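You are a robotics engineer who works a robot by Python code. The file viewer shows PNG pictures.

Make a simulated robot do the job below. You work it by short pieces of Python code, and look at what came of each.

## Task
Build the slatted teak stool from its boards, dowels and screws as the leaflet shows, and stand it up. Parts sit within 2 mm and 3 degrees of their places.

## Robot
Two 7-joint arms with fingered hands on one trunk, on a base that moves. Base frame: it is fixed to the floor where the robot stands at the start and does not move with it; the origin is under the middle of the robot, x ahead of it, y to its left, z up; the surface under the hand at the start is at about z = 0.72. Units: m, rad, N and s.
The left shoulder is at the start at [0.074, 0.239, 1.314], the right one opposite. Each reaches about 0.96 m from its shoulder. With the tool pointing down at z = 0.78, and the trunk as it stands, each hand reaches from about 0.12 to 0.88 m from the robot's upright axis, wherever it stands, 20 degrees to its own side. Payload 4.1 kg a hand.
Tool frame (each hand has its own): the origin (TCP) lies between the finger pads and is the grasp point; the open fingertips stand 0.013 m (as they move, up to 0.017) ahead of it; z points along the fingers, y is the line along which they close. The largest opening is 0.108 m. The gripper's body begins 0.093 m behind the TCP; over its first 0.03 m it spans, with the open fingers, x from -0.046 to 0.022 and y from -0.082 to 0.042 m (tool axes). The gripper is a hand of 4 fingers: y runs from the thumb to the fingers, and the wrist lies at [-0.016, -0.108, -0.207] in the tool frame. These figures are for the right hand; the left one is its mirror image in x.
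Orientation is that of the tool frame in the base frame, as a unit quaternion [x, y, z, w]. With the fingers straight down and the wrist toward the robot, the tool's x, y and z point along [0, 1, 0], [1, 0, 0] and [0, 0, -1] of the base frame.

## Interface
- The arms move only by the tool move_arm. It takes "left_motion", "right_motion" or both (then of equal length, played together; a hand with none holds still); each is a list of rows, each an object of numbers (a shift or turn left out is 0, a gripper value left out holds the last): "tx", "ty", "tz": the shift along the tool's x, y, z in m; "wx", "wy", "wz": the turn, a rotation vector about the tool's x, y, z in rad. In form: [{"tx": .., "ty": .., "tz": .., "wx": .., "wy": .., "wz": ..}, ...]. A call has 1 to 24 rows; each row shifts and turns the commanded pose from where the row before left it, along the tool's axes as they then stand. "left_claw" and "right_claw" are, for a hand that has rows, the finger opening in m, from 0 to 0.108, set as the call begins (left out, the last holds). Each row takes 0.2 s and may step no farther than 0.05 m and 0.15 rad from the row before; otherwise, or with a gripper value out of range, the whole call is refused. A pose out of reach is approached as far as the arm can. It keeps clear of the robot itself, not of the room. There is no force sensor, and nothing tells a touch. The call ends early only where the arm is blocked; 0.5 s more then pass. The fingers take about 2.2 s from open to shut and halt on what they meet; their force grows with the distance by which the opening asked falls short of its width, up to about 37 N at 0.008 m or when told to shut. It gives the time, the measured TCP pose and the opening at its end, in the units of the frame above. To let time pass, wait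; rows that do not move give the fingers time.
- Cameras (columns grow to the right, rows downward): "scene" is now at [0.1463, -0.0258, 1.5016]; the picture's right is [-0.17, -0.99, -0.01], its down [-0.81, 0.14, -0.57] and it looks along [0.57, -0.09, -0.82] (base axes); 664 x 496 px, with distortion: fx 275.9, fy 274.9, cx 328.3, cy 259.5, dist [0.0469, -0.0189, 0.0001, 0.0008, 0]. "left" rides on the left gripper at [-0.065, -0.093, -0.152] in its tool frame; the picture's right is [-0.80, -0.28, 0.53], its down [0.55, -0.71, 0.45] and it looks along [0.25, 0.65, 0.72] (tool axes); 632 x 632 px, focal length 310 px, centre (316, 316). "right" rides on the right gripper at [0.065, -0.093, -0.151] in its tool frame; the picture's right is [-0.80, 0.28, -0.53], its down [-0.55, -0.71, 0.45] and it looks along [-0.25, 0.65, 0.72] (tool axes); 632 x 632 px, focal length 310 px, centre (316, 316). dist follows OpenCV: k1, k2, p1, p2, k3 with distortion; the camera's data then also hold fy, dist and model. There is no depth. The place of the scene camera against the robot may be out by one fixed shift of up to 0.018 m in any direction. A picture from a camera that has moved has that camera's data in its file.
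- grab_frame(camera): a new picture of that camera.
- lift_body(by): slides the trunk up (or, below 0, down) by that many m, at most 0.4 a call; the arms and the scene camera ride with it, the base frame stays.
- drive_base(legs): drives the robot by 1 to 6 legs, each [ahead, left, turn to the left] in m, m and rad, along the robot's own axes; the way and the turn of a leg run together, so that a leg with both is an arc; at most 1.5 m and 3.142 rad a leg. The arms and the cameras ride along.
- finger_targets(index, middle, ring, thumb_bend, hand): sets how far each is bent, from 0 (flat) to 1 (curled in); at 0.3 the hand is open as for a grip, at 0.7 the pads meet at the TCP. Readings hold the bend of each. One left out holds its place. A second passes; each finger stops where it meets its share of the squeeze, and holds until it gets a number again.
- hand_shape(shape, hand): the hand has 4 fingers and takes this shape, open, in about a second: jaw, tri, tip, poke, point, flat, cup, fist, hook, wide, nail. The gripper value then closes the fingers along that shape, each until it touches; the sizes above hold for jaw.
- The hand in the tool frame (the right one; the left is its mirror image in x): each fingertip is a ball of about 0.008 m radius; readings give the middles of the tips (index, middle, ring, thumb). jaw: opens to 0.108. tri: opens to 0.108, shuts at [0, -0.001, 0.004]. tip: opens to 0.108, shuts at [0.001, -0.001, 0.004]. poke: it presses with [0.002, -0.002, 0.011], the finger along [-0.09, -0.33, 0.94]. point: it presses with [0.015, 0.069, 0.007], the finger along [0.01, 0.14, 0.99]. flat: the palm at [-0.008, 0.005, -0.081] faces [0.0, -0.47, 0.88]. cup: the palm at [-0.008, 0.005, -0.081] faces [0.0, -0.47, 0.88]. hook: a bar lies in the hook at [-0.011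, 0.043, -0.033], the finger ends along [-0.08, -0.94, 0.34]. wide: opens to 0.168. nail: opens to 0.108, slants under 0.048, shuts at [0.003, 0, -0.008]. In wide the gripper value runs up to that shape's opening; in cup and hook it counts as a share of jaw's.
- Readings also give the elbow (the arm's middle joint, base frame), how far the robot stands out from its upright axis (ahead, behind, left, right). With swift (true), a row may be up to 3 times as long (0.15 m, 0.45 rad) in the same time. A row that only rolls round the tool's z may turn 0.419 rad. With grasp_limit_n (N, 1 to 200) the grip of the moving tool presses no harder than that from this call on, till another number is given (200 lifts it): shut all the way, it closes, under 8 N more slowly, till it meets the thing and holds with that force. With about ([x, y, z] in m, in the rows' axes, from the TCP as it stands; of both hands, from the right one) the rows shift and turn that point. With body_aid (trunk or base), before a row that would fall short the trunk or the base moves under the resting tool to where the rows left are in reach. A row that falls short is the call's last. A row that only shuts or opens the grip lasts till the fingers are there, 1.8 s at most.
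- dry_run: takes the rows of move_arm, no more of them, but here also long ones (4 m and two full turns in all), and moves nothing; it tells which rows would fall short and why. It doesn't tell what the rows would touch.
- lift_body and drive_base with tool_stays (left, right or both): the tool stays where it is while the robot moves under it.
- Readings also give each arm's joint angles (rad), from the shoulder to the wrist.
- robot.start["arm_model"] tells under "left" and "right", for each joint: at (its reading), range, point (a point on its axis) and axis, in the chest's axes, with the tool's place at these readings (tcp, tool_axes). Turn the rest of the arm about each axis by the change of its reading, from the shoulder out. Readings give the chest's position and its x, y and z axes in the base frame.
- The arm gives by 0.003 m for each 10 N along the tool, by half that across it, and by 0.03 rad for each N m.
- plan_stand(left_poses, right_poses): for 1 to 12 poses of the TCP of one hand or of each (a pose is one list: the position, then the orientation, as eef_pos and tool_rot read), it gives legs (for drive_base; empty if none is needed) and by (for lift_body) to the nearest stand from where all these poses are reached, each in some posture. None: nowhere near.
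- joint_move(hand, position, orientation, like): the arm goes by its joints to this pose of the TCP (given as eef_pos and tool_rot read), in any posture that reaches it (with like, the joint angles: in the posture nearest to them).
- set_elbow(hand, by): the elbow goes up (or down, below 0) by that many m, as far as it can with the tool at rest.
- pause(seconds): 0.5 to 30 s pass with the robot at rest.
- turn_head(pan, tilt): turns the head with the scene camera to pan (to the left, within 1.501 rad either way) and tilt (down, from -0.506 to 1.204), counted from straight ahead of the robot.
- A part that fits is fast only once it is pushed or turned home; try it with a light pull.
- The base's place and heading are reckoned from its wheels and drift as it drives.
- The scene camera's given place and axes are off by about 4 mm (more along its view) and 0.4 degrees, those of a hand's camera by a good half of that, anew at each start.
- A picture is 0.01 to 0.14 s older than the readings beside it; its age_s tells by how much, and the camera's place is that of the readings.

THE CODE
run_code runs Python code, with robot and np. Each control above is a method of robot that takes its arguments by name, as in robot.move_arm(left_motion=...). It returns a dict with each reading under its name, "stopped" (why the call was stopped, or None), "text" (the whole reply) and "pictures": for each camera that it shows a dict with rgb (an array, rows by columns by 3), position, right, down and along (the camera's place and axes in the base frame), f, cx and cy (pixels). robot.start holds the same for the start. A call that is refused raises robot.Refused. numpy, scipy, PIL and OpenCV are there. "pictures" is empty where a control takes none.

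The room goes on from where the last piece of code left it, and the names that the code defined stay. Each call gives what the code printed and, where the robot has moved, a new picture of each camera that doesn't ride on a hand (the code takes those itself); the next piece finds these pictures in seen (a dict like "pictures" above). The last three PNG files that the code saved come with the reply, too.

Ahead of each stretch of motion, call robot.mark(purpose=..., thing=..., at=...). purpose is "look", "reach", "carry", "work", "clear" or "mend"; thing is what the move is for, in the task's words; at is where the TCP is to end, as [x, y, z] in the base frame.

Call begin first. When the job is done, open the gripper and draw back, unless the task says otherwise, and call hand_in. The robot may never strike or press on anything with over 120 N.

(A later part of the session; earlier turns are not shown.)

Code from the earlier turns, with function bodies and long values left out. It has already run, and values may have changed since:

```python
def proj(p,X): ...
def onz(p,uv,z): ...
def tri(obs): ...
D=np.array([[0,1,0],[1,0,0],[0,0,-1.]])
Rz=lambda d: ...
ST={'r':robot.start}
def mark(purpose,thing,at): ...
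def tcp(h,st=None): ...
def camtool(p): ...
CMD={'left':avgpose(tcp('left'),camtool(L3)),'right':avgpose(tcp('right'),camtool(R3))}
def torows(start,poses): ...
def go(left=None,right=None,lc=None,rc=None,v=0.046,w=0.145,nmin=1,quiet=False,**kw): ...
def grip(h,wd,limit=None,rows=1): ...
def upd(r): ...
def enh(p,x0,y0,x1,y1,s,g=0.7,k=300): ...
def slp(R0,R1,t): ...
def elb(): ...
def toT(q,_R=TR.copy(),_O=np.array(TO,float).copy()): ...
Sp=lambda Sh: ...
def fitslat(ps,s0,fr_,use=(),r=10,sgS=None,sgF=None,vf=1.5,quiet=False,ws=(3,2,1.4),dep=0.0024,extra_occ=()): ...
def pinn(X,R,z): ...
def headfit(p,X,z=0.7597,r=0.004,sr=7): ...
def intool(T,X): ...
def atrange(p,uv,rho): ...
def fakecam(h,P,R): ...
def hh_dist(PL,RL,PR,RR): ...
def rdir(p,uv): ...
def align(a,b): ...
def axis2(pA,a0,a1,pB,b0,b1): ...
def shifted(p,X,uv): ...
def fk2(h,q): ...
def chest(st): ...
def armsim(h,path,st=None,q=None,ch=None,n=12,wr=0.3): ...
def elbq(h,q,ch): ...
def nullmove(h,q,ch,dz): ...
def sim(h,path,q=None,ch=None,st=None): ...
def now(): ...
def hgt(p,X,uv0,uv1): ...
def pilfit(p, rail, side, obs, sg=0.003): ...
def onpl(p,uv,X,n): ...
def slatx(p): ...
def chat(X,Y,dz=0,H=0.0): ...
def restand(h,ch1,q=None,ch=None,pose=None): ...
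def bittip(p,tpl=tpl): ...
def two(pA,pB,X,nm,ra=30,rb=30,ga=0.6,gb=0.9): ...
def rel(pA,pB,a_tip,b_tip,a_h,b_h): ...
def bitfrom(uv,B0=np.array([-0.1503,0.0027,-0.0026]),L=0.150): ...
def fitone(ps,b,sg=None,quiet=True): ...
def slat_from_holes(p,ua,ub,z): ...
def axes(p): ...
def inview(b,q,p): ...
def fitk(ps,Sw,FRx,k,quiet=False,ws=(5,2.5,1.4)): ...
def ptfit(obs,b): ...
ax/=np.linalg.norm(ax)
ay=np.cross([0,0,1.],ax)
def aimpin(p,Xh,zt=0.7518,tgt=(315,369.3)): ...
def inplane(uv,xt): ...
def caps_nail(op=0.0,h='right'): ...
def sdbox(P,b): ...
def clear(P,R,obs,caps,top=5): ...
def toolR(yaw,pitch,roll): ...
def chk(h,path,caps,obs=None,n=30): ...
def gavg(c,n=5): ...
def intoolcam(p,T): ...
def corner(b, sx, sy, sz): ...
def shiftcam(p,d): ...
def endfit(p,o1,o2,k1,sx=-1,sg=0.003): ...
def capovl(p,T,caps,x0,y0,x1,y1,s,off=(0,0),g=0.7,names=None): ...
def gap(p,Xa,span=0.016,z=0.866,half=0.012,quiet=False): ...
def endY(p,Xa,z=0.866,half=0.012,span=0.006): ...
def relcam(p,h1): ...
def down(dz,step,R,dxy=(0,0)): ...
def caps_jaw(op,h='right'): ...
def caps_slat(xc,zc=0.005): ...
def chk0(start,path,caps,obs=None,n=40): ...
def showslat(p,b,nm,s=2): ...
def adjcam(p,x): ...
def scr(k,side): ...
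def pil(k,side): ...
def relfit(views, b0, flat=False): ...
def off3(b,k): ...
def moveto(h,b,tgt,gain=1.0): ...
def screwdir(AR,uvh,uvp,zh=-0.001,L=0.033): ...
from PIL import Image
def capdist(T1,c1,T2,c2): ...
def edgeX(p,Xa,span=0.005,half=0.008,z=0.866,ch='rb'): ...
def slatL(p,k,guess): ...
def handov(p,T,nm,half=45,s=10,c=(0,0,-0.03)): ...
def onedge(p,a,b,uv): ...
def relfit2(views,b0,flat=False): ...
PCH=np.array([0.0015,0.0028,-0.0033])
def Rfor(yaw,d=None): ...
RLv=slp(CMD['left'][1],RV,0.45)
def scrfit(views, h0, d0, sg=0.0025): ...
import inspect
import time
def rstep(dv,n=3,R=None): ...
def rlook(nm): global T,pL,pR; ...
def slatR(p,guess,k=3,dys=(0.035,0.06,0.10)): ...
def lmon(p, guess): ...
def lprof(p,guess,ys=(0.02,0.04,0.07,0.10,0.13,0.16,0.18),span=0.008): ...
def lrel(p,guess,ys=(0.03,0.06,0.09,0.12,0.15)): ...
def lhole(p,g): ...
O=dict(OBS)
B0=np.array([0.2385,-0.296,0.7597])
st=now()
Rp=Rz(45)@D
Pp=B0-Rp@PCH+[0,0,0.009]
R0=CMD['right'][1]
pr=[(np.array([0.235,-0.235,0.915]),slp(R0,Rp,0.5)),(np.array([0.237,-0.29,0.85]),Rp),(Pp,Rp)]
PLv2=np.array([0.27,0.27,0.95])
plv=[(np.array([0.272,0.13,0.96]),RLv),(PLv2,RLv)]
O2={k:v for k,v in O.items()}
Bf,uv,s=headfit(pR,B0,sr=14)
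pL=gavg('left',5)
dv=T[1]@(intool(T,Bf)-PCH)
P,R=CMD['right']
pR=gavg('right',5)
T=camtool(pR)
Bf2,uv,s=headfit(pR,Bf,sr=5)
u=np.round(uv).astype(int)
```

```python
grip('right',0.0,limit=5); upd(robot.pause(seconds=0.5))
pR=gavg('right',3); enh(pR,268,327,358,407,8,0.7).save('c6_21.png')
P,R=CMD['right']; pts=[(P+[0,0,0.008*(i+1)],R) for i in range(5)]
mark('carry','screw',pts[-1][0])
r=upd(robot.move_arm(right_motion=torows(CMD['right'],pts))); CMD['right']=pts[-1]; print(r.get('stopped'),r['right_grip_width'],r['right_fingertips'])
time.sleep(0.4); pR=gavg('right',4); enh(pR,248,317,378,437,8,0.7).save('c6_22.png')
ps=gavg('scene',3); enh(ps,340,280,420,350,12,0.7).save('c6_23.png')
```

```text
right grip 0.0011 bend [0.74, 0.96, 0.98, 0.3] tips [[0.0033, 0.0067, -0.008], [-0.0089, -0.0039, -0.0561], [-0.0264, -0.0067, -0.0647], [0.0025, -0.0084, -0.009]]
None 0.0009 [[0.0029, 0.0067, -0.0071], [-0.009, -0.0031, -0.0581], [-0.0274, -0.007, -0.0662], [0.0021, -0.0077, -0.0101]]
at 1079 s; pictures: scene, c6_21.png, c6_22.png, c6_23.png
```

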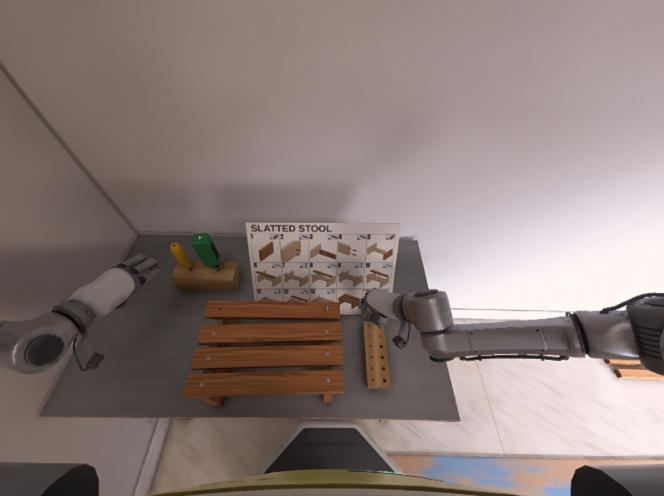

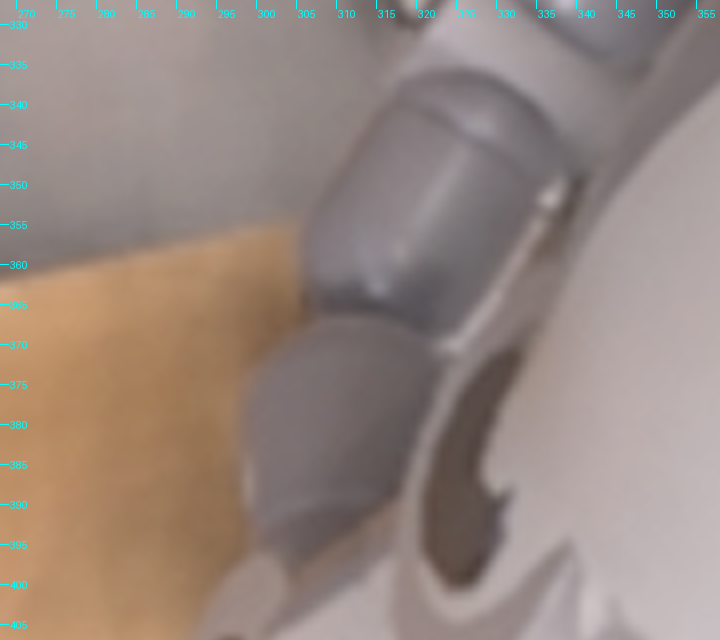

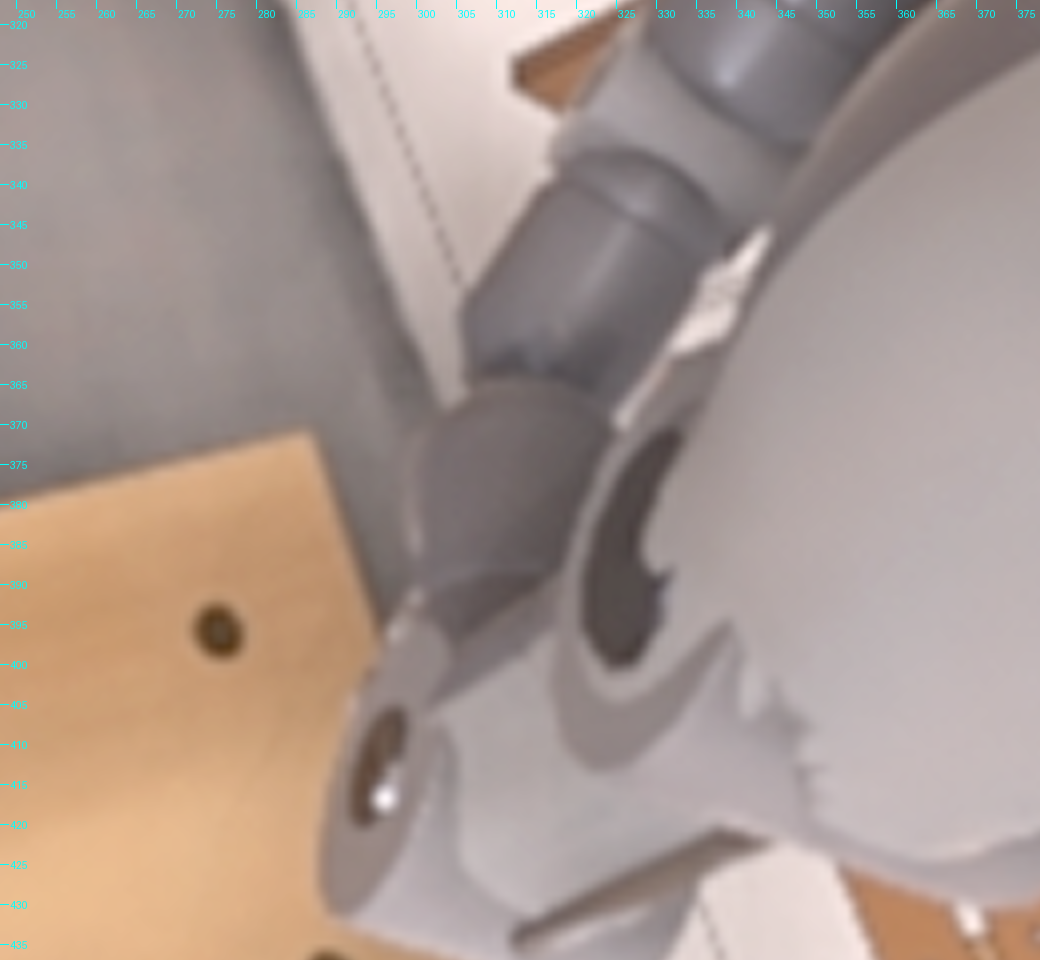

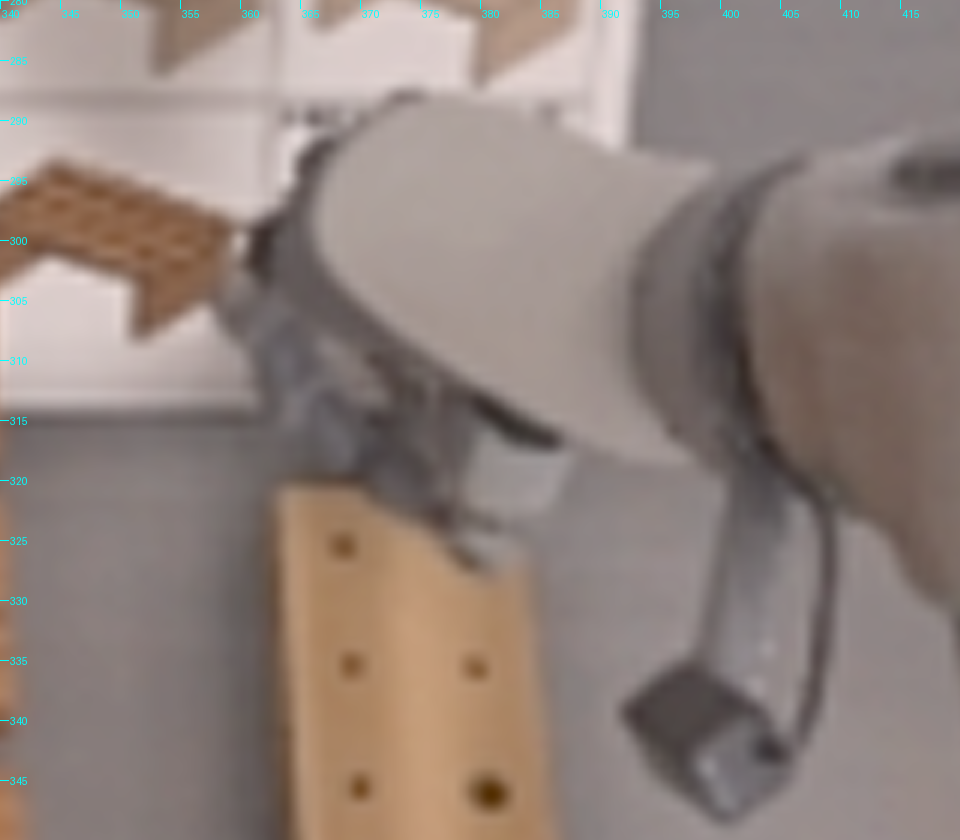

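```python
pL0=gavg('left',6); enh(pL0,510,120,590,185,14,0.7).save('c6_24.png')
dT=np.array([-0.47,-0.28,0.837]); dT/=np.linalg.norm(dT); hdT=np.array([0.0002,0.0008,-0.0011]); ptT=hdT+0.035*dT
Ra=Rfor(50); R0=CMD['right'][1]
Pa=np.array([0.2355,0.115,0.922])
pr=[(np.array([0.237,-0.292,0.88]),slp(R0,Ra,0.25)),(np.array([0.232,-0.24,0.945]),slp(R0,Ra,0.6)),(np.array([0.23,-0.10,0.95]),Ra),(np.array([0.233,0.06,0.94]),Ra),(Pa,Ra)]
cs=caps_nail(0.0)+[('screw',hdT,ptT,0.003)]
O2={k:v for k,v in O.items() if k!='rack'}
chk('right',pr,cs,O2,n=50); sim('right',pr,st=now())
print(capdist((Pa,Ra),cs,CMD['left'],caps_jaw(0.049,'left')))
```

```text
[((18.3, 'screw', 's4'), np.float64(1.0)), ((22.4, 'screw', 's4'), np.float64(0.98)), ((26.6, 'screw', 's4'), np.float64(0.96)), ((30.0, 'screw', 'sR'), np.float64(0.47)), ((30.4, 'screw', 's4'), np.float64(0.94)), ((30.9, 'screw', 'sR'), np.float64(0.45))]
  [ 0.237 -0.292  0.88 ] [ 0.73  1.02 -1.6   2.02  0.09 -0.45  1.17] elb [ 0.07  -0.681  1.238] wr [ 0.18 -0.41  1.08] mg 0.49 j4
  [ 0.232 -0.24   0.945] [ 0.78  1.03 -1.56  2.1   0.18 -0.34  1.23] elb [ 0.08  -0.68   1.254] wr [ 0.19 -0.39  1.12] mg 0.41 j4
  [ 0.23 -0.1   0.95] [ 0.73  0.72 -1.46  1.95  0.18 -0.3   1.28] elb [ 0.108 -0.599  1.173] wr [ 0.21 -0.29  1.09] mg 0.56 j4
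  [0.233 0.06  0.94 ] [ 0.79  0.32 -1.45  1.69  0.19 -0.45  1.3 ] elb [ 0.141 -0.455  1.127] wr [ 0.21 -0.13  1.08] mg 0.72 j2
  [0.236 0.115 0.922] [ 0.8   0.16 -1.45  1.51  0.19 -0.42  1.29] elb [ 0.137 -0.398  1.115] wr [ 0.21 -0.07  1.06] mg 0.57 j2
(0.0682, 'idx3', 'f2')
at 1079 s; pictures: c6_24.png
```

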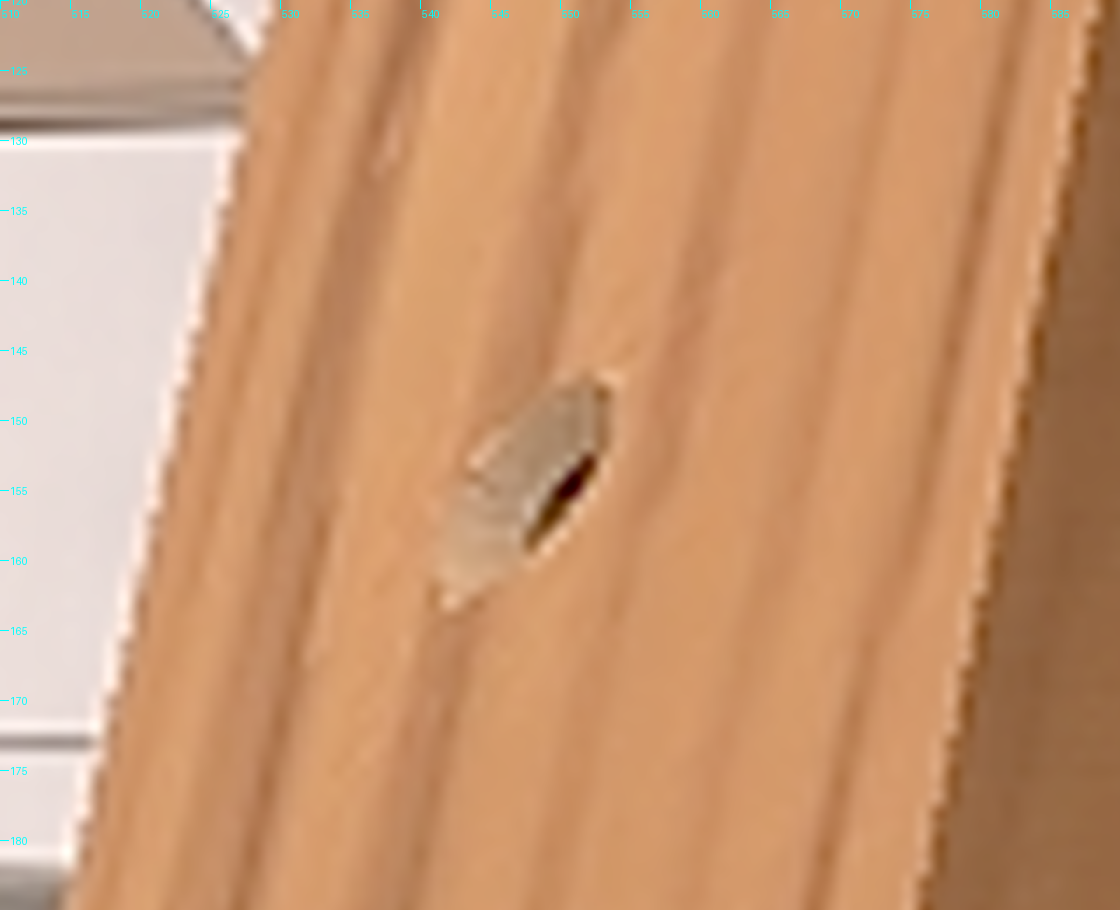

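```python
uvH=np.array([547.2,155.0]); print('hole by left cam',onz(pL0,uvH,0.866))
mark('carry','screw',Pa)
go(right=pr,v=0.035)
time.sleep(0.4); pL=gavg('left',6); pR=gavg('right',4); T=camtool(pR); elb()
print(proj(pL,T[0]+T[1]@hdT),proj(pL,T[0]+T[1]@ptT))
enh(pL,440,100,560,175,11,0.7).save('c6_25.png'); Image.fromarray(pR['rgb']).resize((1264,1264),Image.LANCZOS).save('c6_26.png')
```

```text
hole by left cam [0.2344 0.109  0.866 ]
rows 19 t 1083.6
right tcp [0.2307 0.1138 0.9222] off(mm) [-4.8 -1.2  0.2] rot(mrad) [ 1. -2.  7.] grip 0.0 q [ 0.78  0.15 -1.45  1.52  0.16 -0.45  1.28]
elbows [-0.026  0.406  1.37 ] [ 0.125 -0.431  1.093]
[460.0014 121.4511] [515.293  144.6418]
at 1084 s; pictures: scene, c6_25.png, c6_26.png
```

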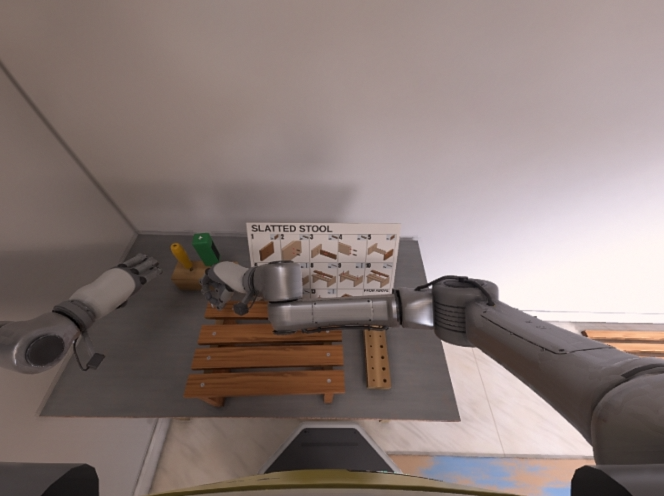

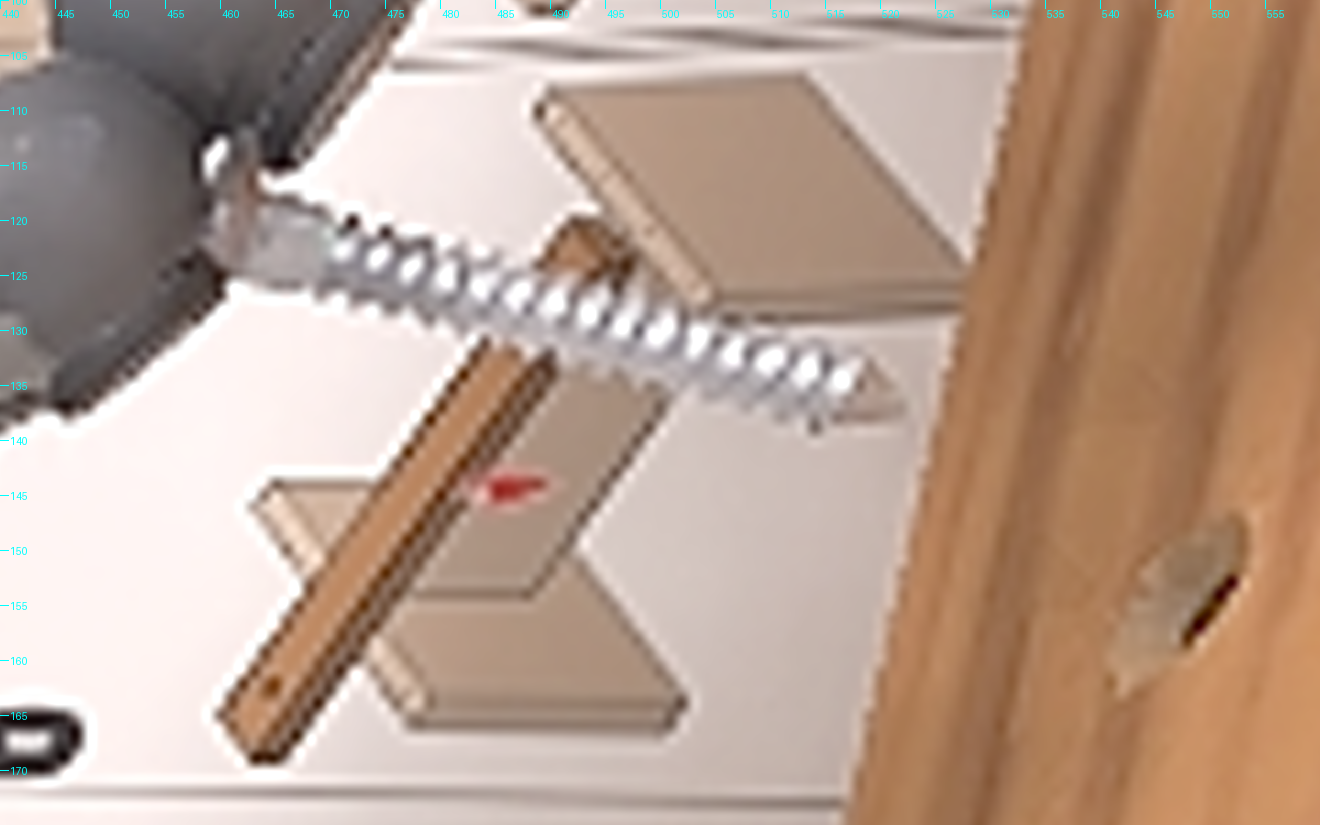

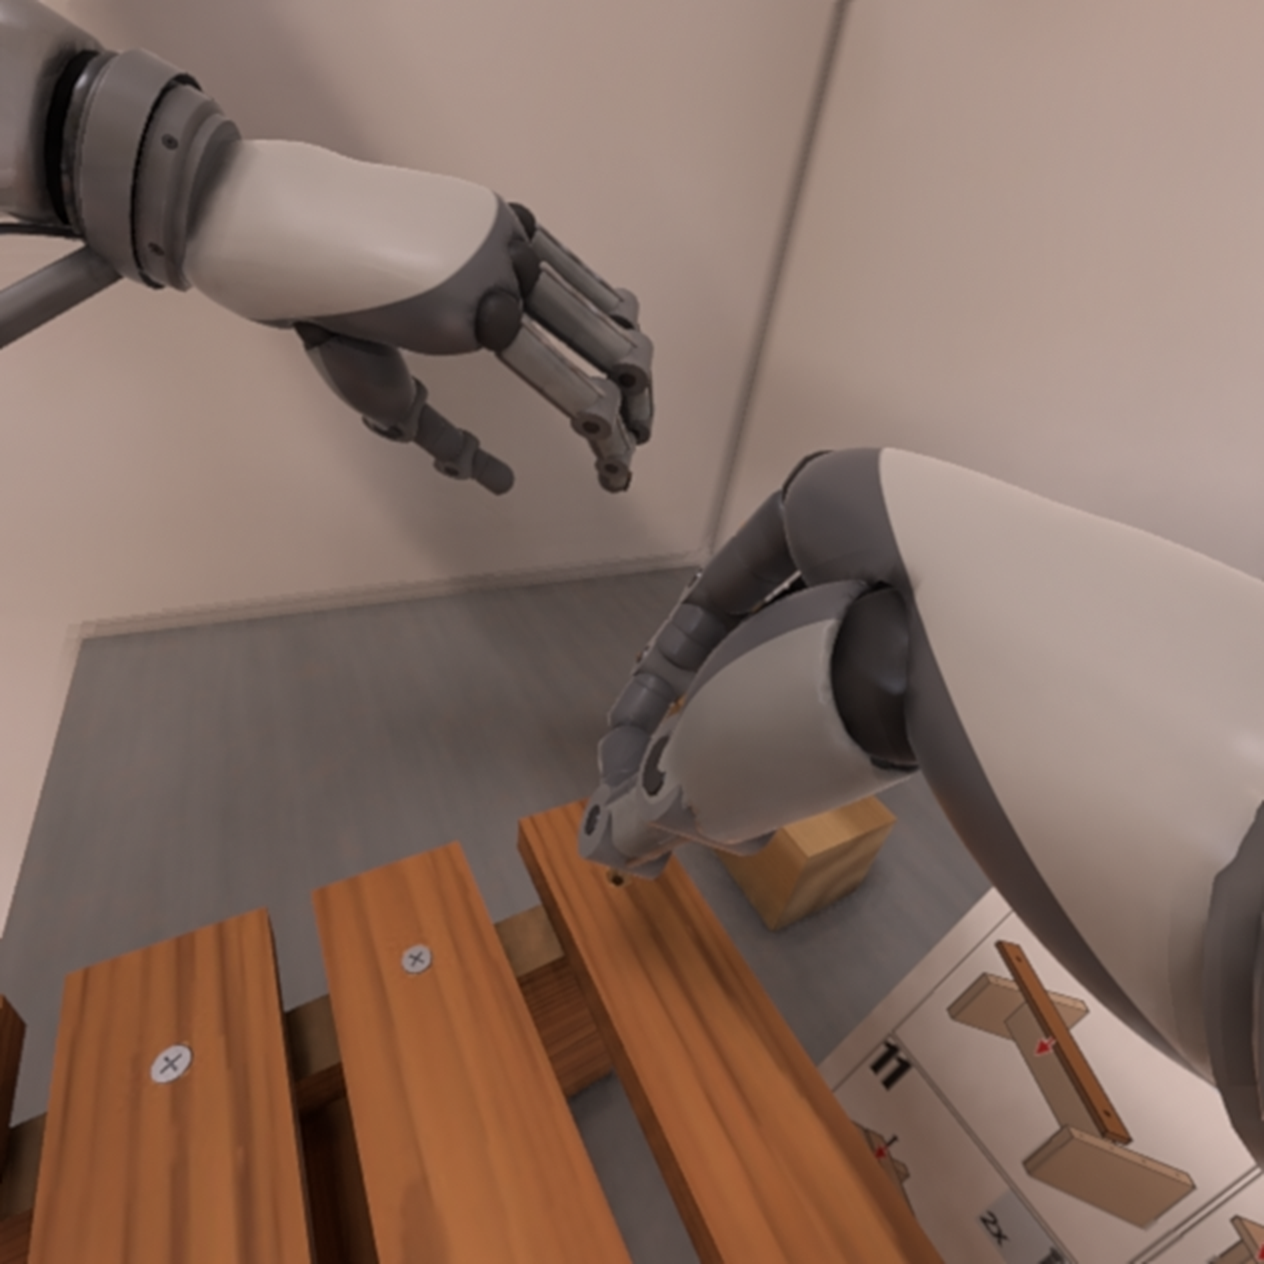

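```python
V1=(intoolcam(pL,T),np.array([459.8,119.7]),np.array([522.3,137.2]))
h,d,x=scrfit([V1],hdT,dT); print(h,d,T[1]@d,T[0]+T[1]@(h+0.035*d))
enh(pR,290,420,330,460,20,0.7).save('c6_27.png')
h3,_,_=headfit(pR,scr(2,'L'),z=0.866,sr=12); h2,_,_=headfit(pR,scr(1,'L'),z=0.866,sr=12); print(h3,h2,np.linalg.norm(h3-h2))
hh=onz(pR,np.array([308.5,439.3]),0.866); print(hh,(hh-h3)@ax,(hh-h3)@ay)
slatL(pR,3,0.009)
print(tri([(pL,uvH),(pR,np.array([308.5,439.3]))]))
```

```text
res [ 0.1  0.  -0.  -0. ] shift [-0.1  0.1  0.1 -0.3  0.3  0.4] sd dir deg [3.4 0.6]
[ 0.0003  0.0007 -0.0012] [-0.3379 -0.3685  0.866 ] [-0.157   0.0218 -0.9874] [0.2257 0.1142 0.8894]
[0.1683 0.1101 0.866 ] [0.1092 0.1081 0.866 ] 0.05913435177063273
[0.2361 0.1102 0.866 ] 0.06771872408951267 -0.002164766596008867
w2 47.1 w3 46.25 front-front 9.78 back-back 8.95 endY 0.1 -0.3
(array([0.2349, 0.1093, 0.8666]), [array([-1.9,  0.9]), array([-0.8,  1.2])])
at 1084 s; pictures: c6_27.png
```

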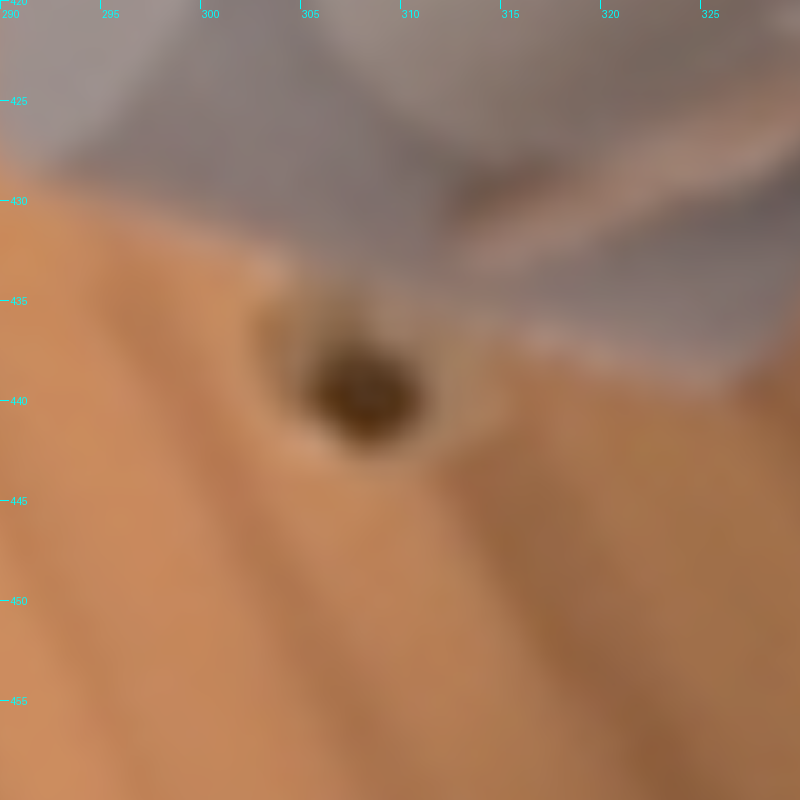

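```python
hdT=h; dT=d; ptT=hdT+0.035*dT
HL=np.array([0.2348,0.1098,0.866]); Rb=Rfor(12)
Pb=HL+[0,0,0.008]-Rb@ptT+[0.003,0.001,-0.0005]; print(Pb)
cs=caps_nail(0.0)+[('screw',hdT,ptT,0.003)]; chk('right',[(Pb,Rb)],cs,O2,n=12); print(capdist((Pb,Rb),cs,CMD['left'],caps_jaw(0.049,'left')))
mark('carry','screw',Pb)
go(right=[(Pb,Rb)],nmin=4)
time.sleep(0.4); pL=gavg('left',6); pR=gavg('right',3); T=camtool(pR)
print(T[0],proj(pL,T[0]+T[1]@hdT),proj(pL,T[0]+T[1]@ptT))
enh(pL,460,105,570,180,12,0.7).save('c6_28.png')
```

```text
[0.2376 0.1109 0.9071]
[((3.6, 'screw', 's4'), np.float64(1.0)), ((4.9, 'screw', 's4'), np.float64(0.91)), ((6.3, 'screw', 's4'), np.float64(0.82)), ((7.6, 'screw', 's4'), np.float64(0.73)), ((9.0, 'screw', 's4'), np.float64(0.64)), ((10.4, 'screw', 's4'), np.float64(0.55))]
(0.0892, 'idx3', 'f2')
rows 7 t 1085.5
right tcp [0.233  0.111  0.9085] off(mm) [-4.6  0.   1.4] rot(mrad) [ 4. -3.  7.] grip 0.0 q [ 0.52 -0.08 -1.45  1.41 -0.58 -1.12  1.81]
[0.2325 0.1108 0.9086] [480.5734 128.5029] [534.2489 151.1884]
at 1085 s; pictures: scene, c6_28.png
```

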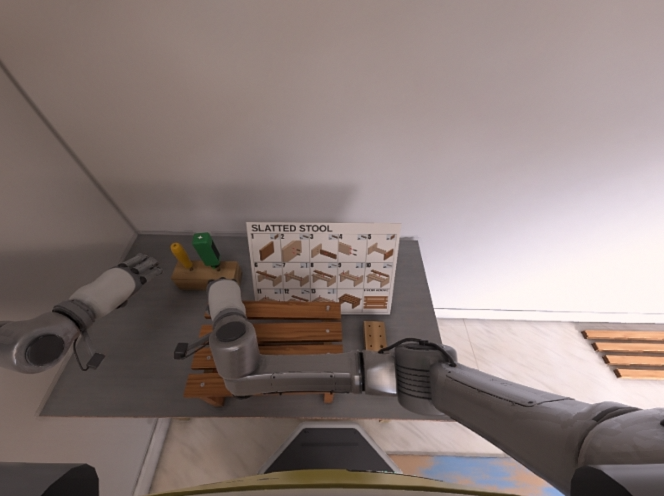

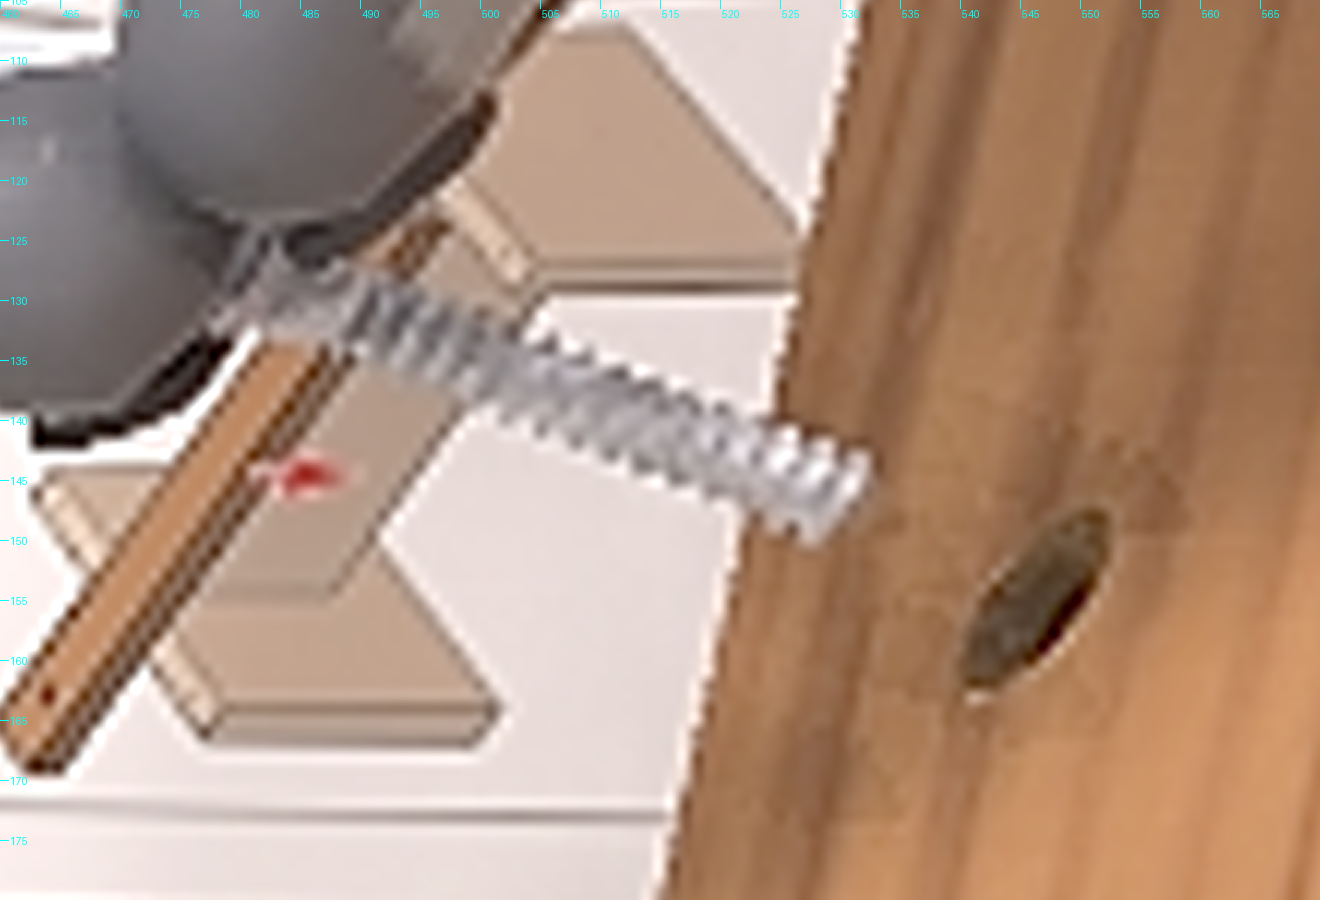

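```python
V2=(intoolcam(pL,T),np.array([480.0,127.6]),np.array([535.2,148.1]))
h,d,x=scrfit([V1,V2],hdT,dT); sh=T[1]@(x[8:11]+x[11:14]); uvH=np.array([546.4,155.0])
q=shiftcam(pL,sh); Hs=onz(q,uvH,0.866); print('d',d,'dir',T[1]@d,'pt',T[0]+T[1]@(h+0.035*d),'hole',Hs,'sh',sh)
hdT=h; dT=d; ptT=hdT+0.035*dT
Q=align(T[1]@dT,np.array([0,0,-1.])); Rn=Q@CMD['right'][1]
Pn=CMD['right'][0]+(Hs+[0,0,0.0025]-(Q@T[1])@ptT-T[0]); print(Pn-CMD['right'][0])
def rlook(nm,box=(470,110,570,180)):
    global pL,pR,T
    time.sleep(0.4); pL=gavg('left',4); pR=gavg('right',3); T=camtool(pR); print('T',T[0],'pt',T[0]+T[1]@ptT)
    enh(pL,*box,12,0.7).save(nm)
    q=shiftcam(pL,sh); print('pred',proj(q,T[0]+T[1]@hdT),proj(q,T[0]+T[1]@ptT))
mark('carry','screw',Pn)
go(right=[(Pn,Rn)],nmin=3); rlook('c6_29.png')
```

```text
res [ 0.3  0.5 -0.3 -0.5  0.5 -0.1 -0.4  0.1] shift [-0.2 -0.2 -0.4 -0.   0.3  0.5 -1.   0.3  0.3] sd dir deg [1.  0.5]
d [-0.3741 -0.3756  0.8479] dir [ 0.0012 -0.0369 -0.9993] pt [0.2325 0.1096 0.8752] hole [0.2343 0.109  0.866 ] sh [ 0.0011 -0.0006 -0.0008]
[ 0.0018 -0.0018 -0.0067]
rows 3 t 1086.6
right tcp [0.2347 0.1084 0.9009] off(mm) [-4.7 -0.7  0.5] rot(mrad) [1. 5. 5.] grip 0.0 q [ 0.59 -0.05 -1.52  1.4  -0.55 -1.12  1.94]
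T [0.2344 0.108  0.9003] pt [0.2341 0.108  0.8669]
pred [492.3497 131.3292] [545.9184 152.9712]
at 1087 s; pictures: scene, c6_29.png
```

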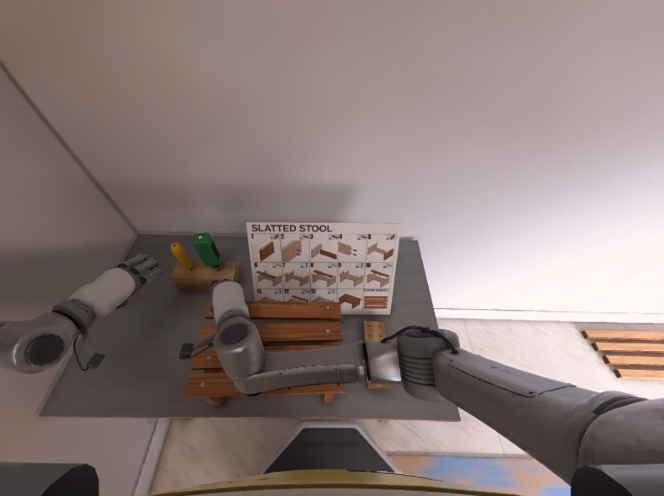

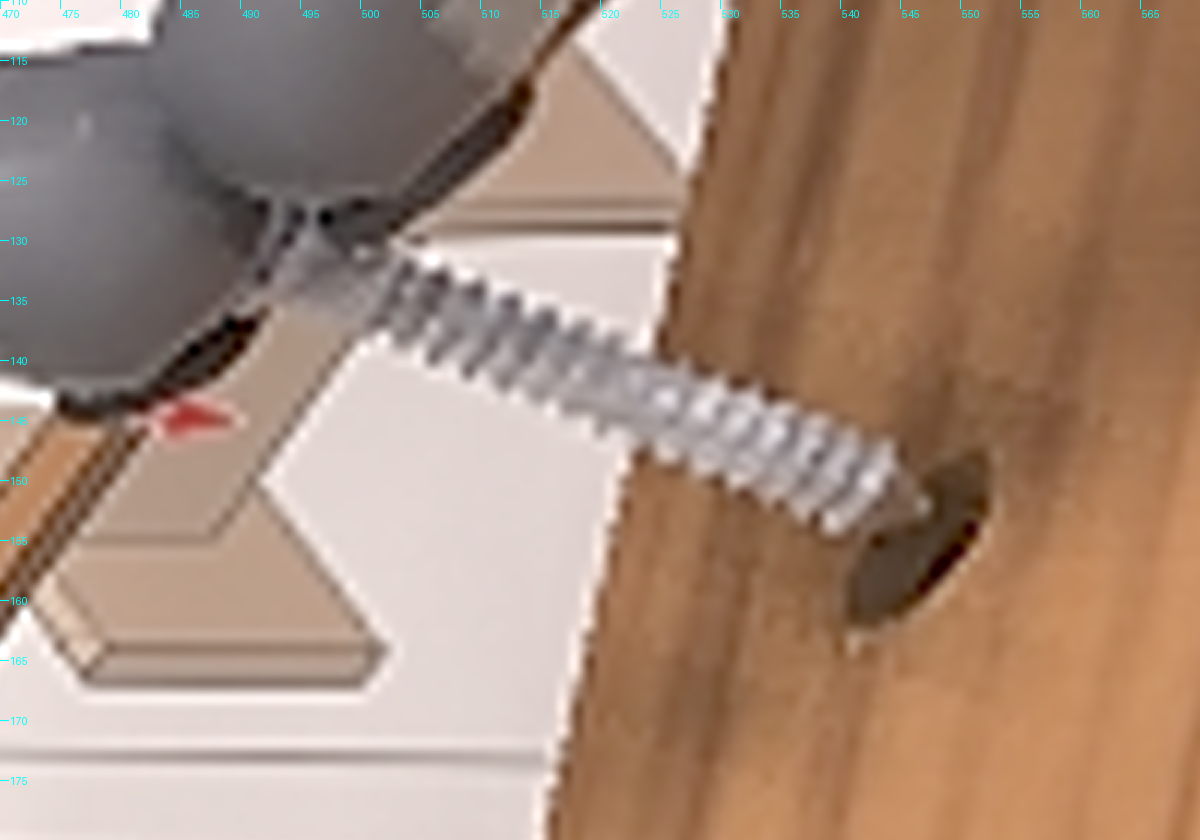

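```python
P,R=CMD['right']; pts=[(P+[0.0005,0.0009,-0.0003],R),(P+[0.0005,0.0009,-0.0015],R),(P+[0.0005,0.0009,-0.003],R),(P+[0.0005,0.0009,-0.0045],R)]
mark('work','screw',pts[-1][0])
def rrows(pts):
    r=upd(robot.move_arm(right_motion=torows(CMD['right'],pts))); CMD['right']=pts[-1]; print(r.get('stopped'),'lag',np.round((tcp('right')[0]-CMD['right'][0])*1000,1))
rrows(pts); rlook('c6_30.png')
```

```text
None lag [-3.9 -1.8  0.4]
T [0.2359 0.1086 0.897 ] pt [0.2357 0.1086 0.8636]
pred [495.4344 136.227 ] [548.3353 157.6302]
at 1088 s; pictures: scene, c6_30.png
```

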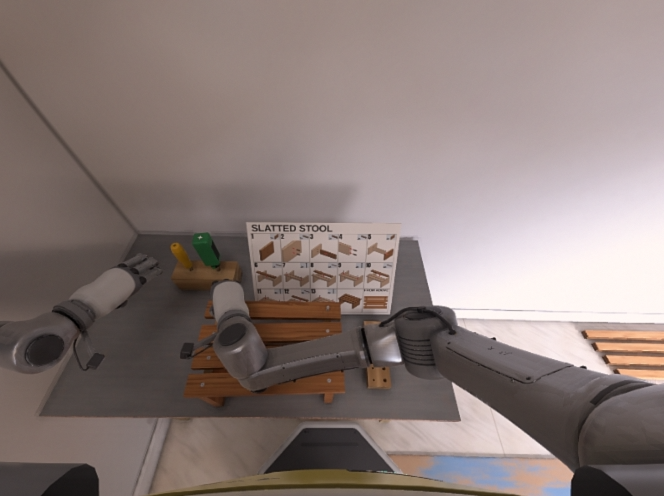

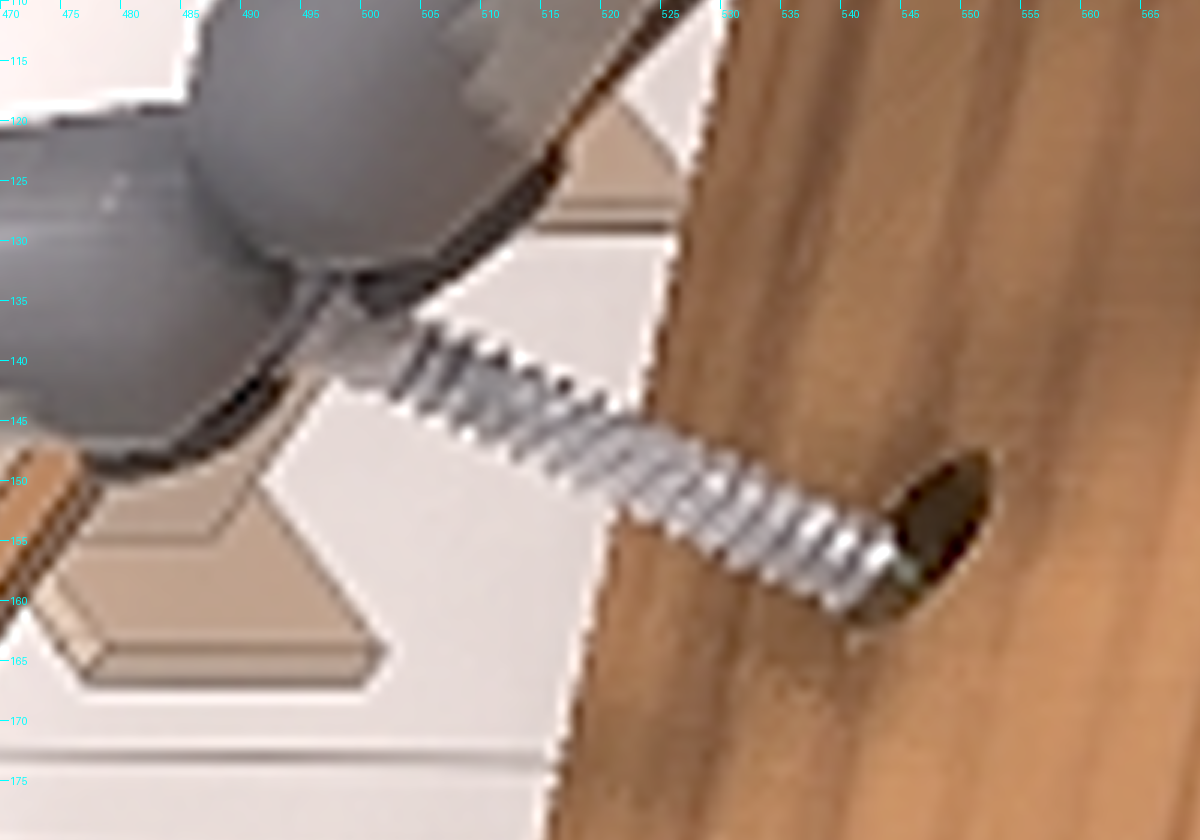

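```python
P,R=CMD['right']; rrows([(P+[0,0,0.001],R),(P+[-0.0011,-0.0003,0.001],R)]); rlook('c6_31.png')
```

```text
None lag [-2.9 -1.3  1.2]
T [0.2348 0.109  0.8982] pt [0.2345 0.109  0.8648]
pred [494.8775 134.5231] [548.3372 156.0814]
at 1089 s; pictures: scene, c6_31.png
```

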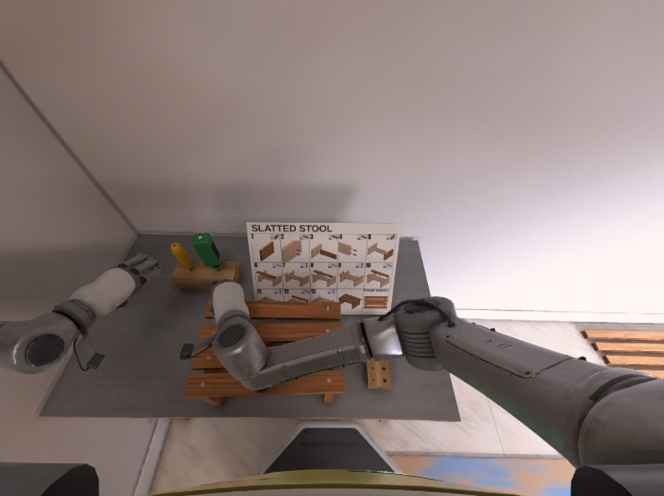

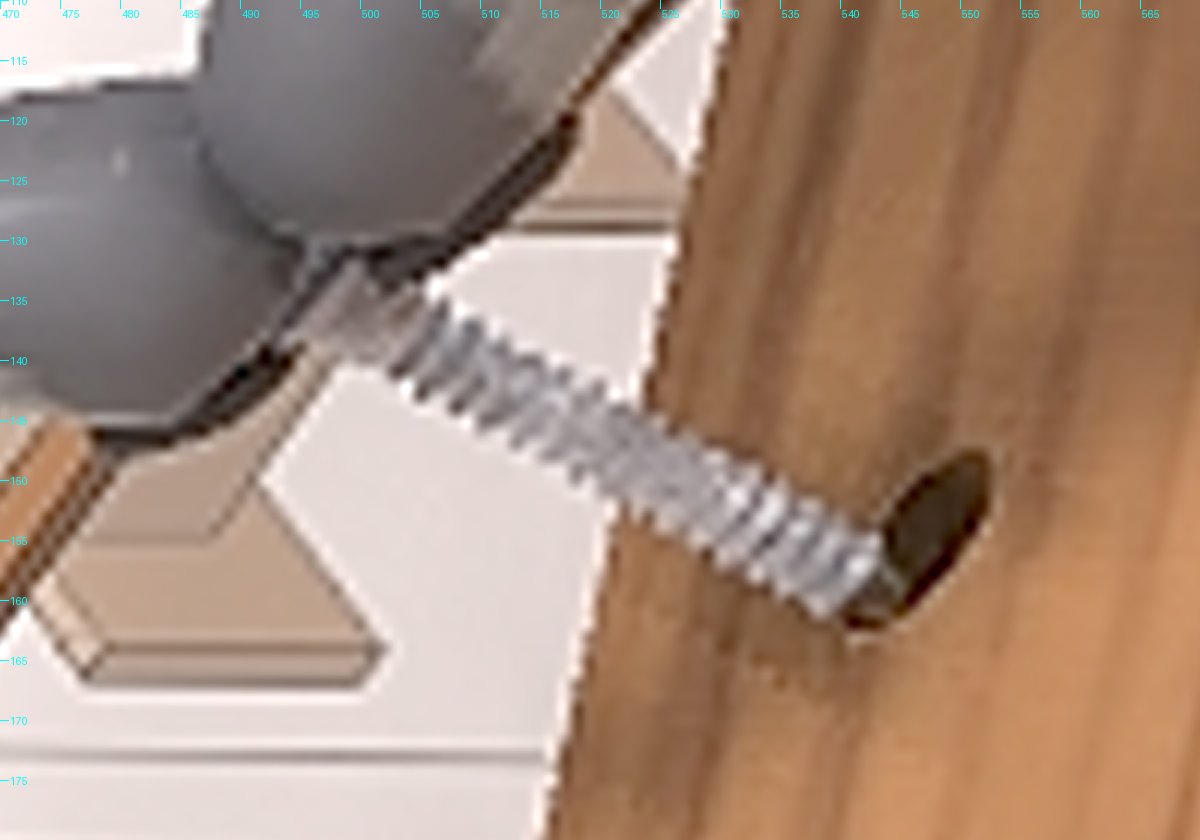

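```python
P,R=CMD['right']; mark('mend','screw',P+[0,0,0.003]); rrows([(P+[0,0,0.0015],R),(P+[0,0,0.003],R)]); rlook('c6_32.png')
```

```text
None lag [-4.4 -1.2  0.4]
T [0.2346 0.1089 0.9006] pt [0.2342 0.1088 0.8672]
pred [491.5267 132.5838] [545.1867 154.1899]
at 1089 s; pictures: scene, c6_32.png
```

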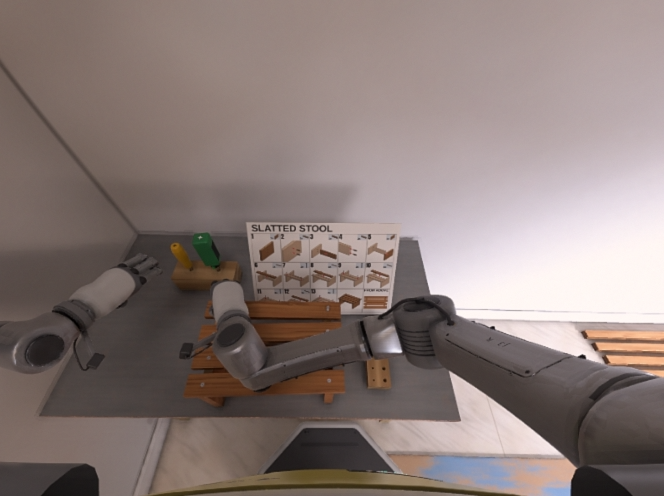

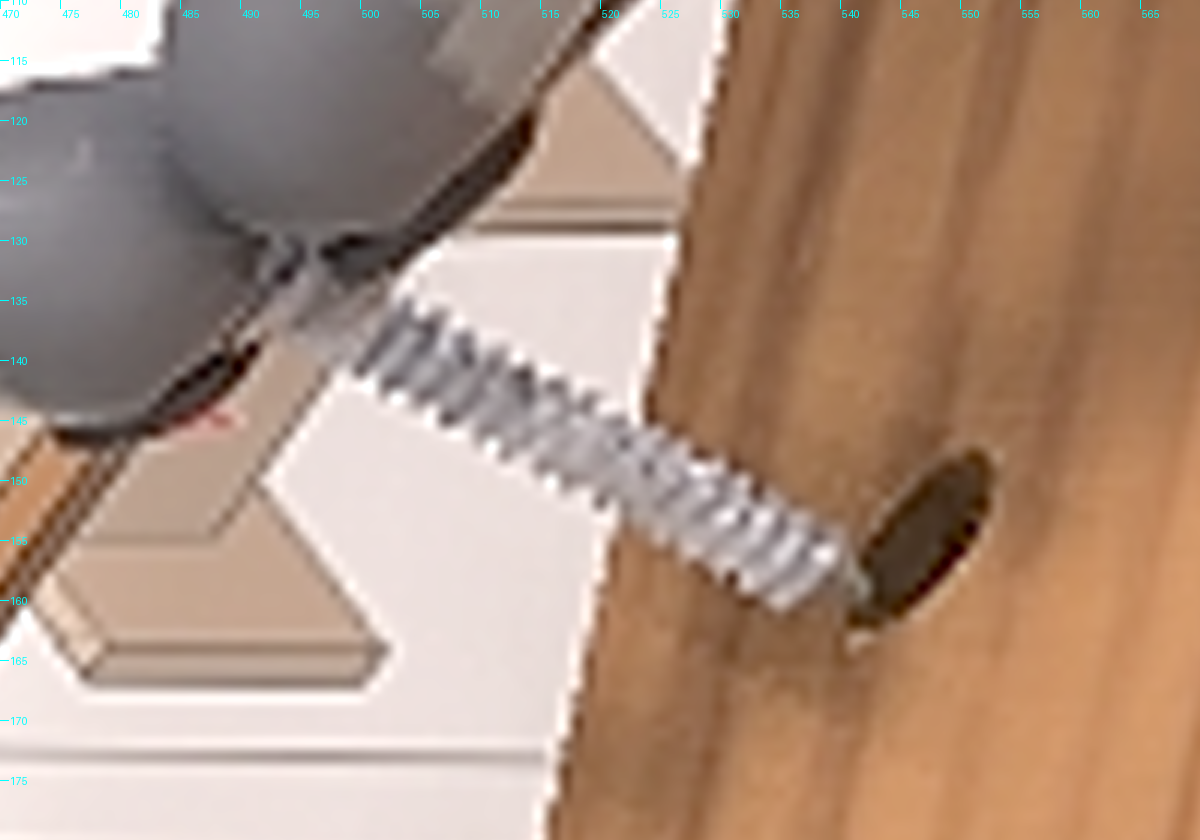

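```python
pL=gavg('left',8); enh(pL,480,120,560,175,16,0.7).save('c6_33.png')
V3=(intoolcam(shiftcam(pL,sh),T),np.array([491.7,133.0]),np.array([542.4,160.0]))
h3_,d3_,x3=scrfit([V3],hdT,dT,sg=0.0005); print(h3_,d3_,T[1]@d3_,T[0]+T[1]@(h3_+0.035*d3_))
r=ST['r']; print(r['right_fingertips'],r['right_grip_width'])
```

```text
res [-0. -0. -0. -0.] shift [-0.   0.  -0.1 -0.   0.  -0. ] sd dir deg [1.6 1.1]
[ 0.0007  0.0006 -0.0012] [-0.3121 -0.3315  0.8903] [ 0.0279  0.0754 -0.9968] [0.2355 0.1117 0.8672]
[[0.0034, 0.0069, -0.0068], [-0.0085, -0.004, -0.0577], [-0.0268, -0.0065, -0.0663], [0.0018, -0.0072, -0.0092]] 0.0
at 1089 s; pictures: c6_33.png
```

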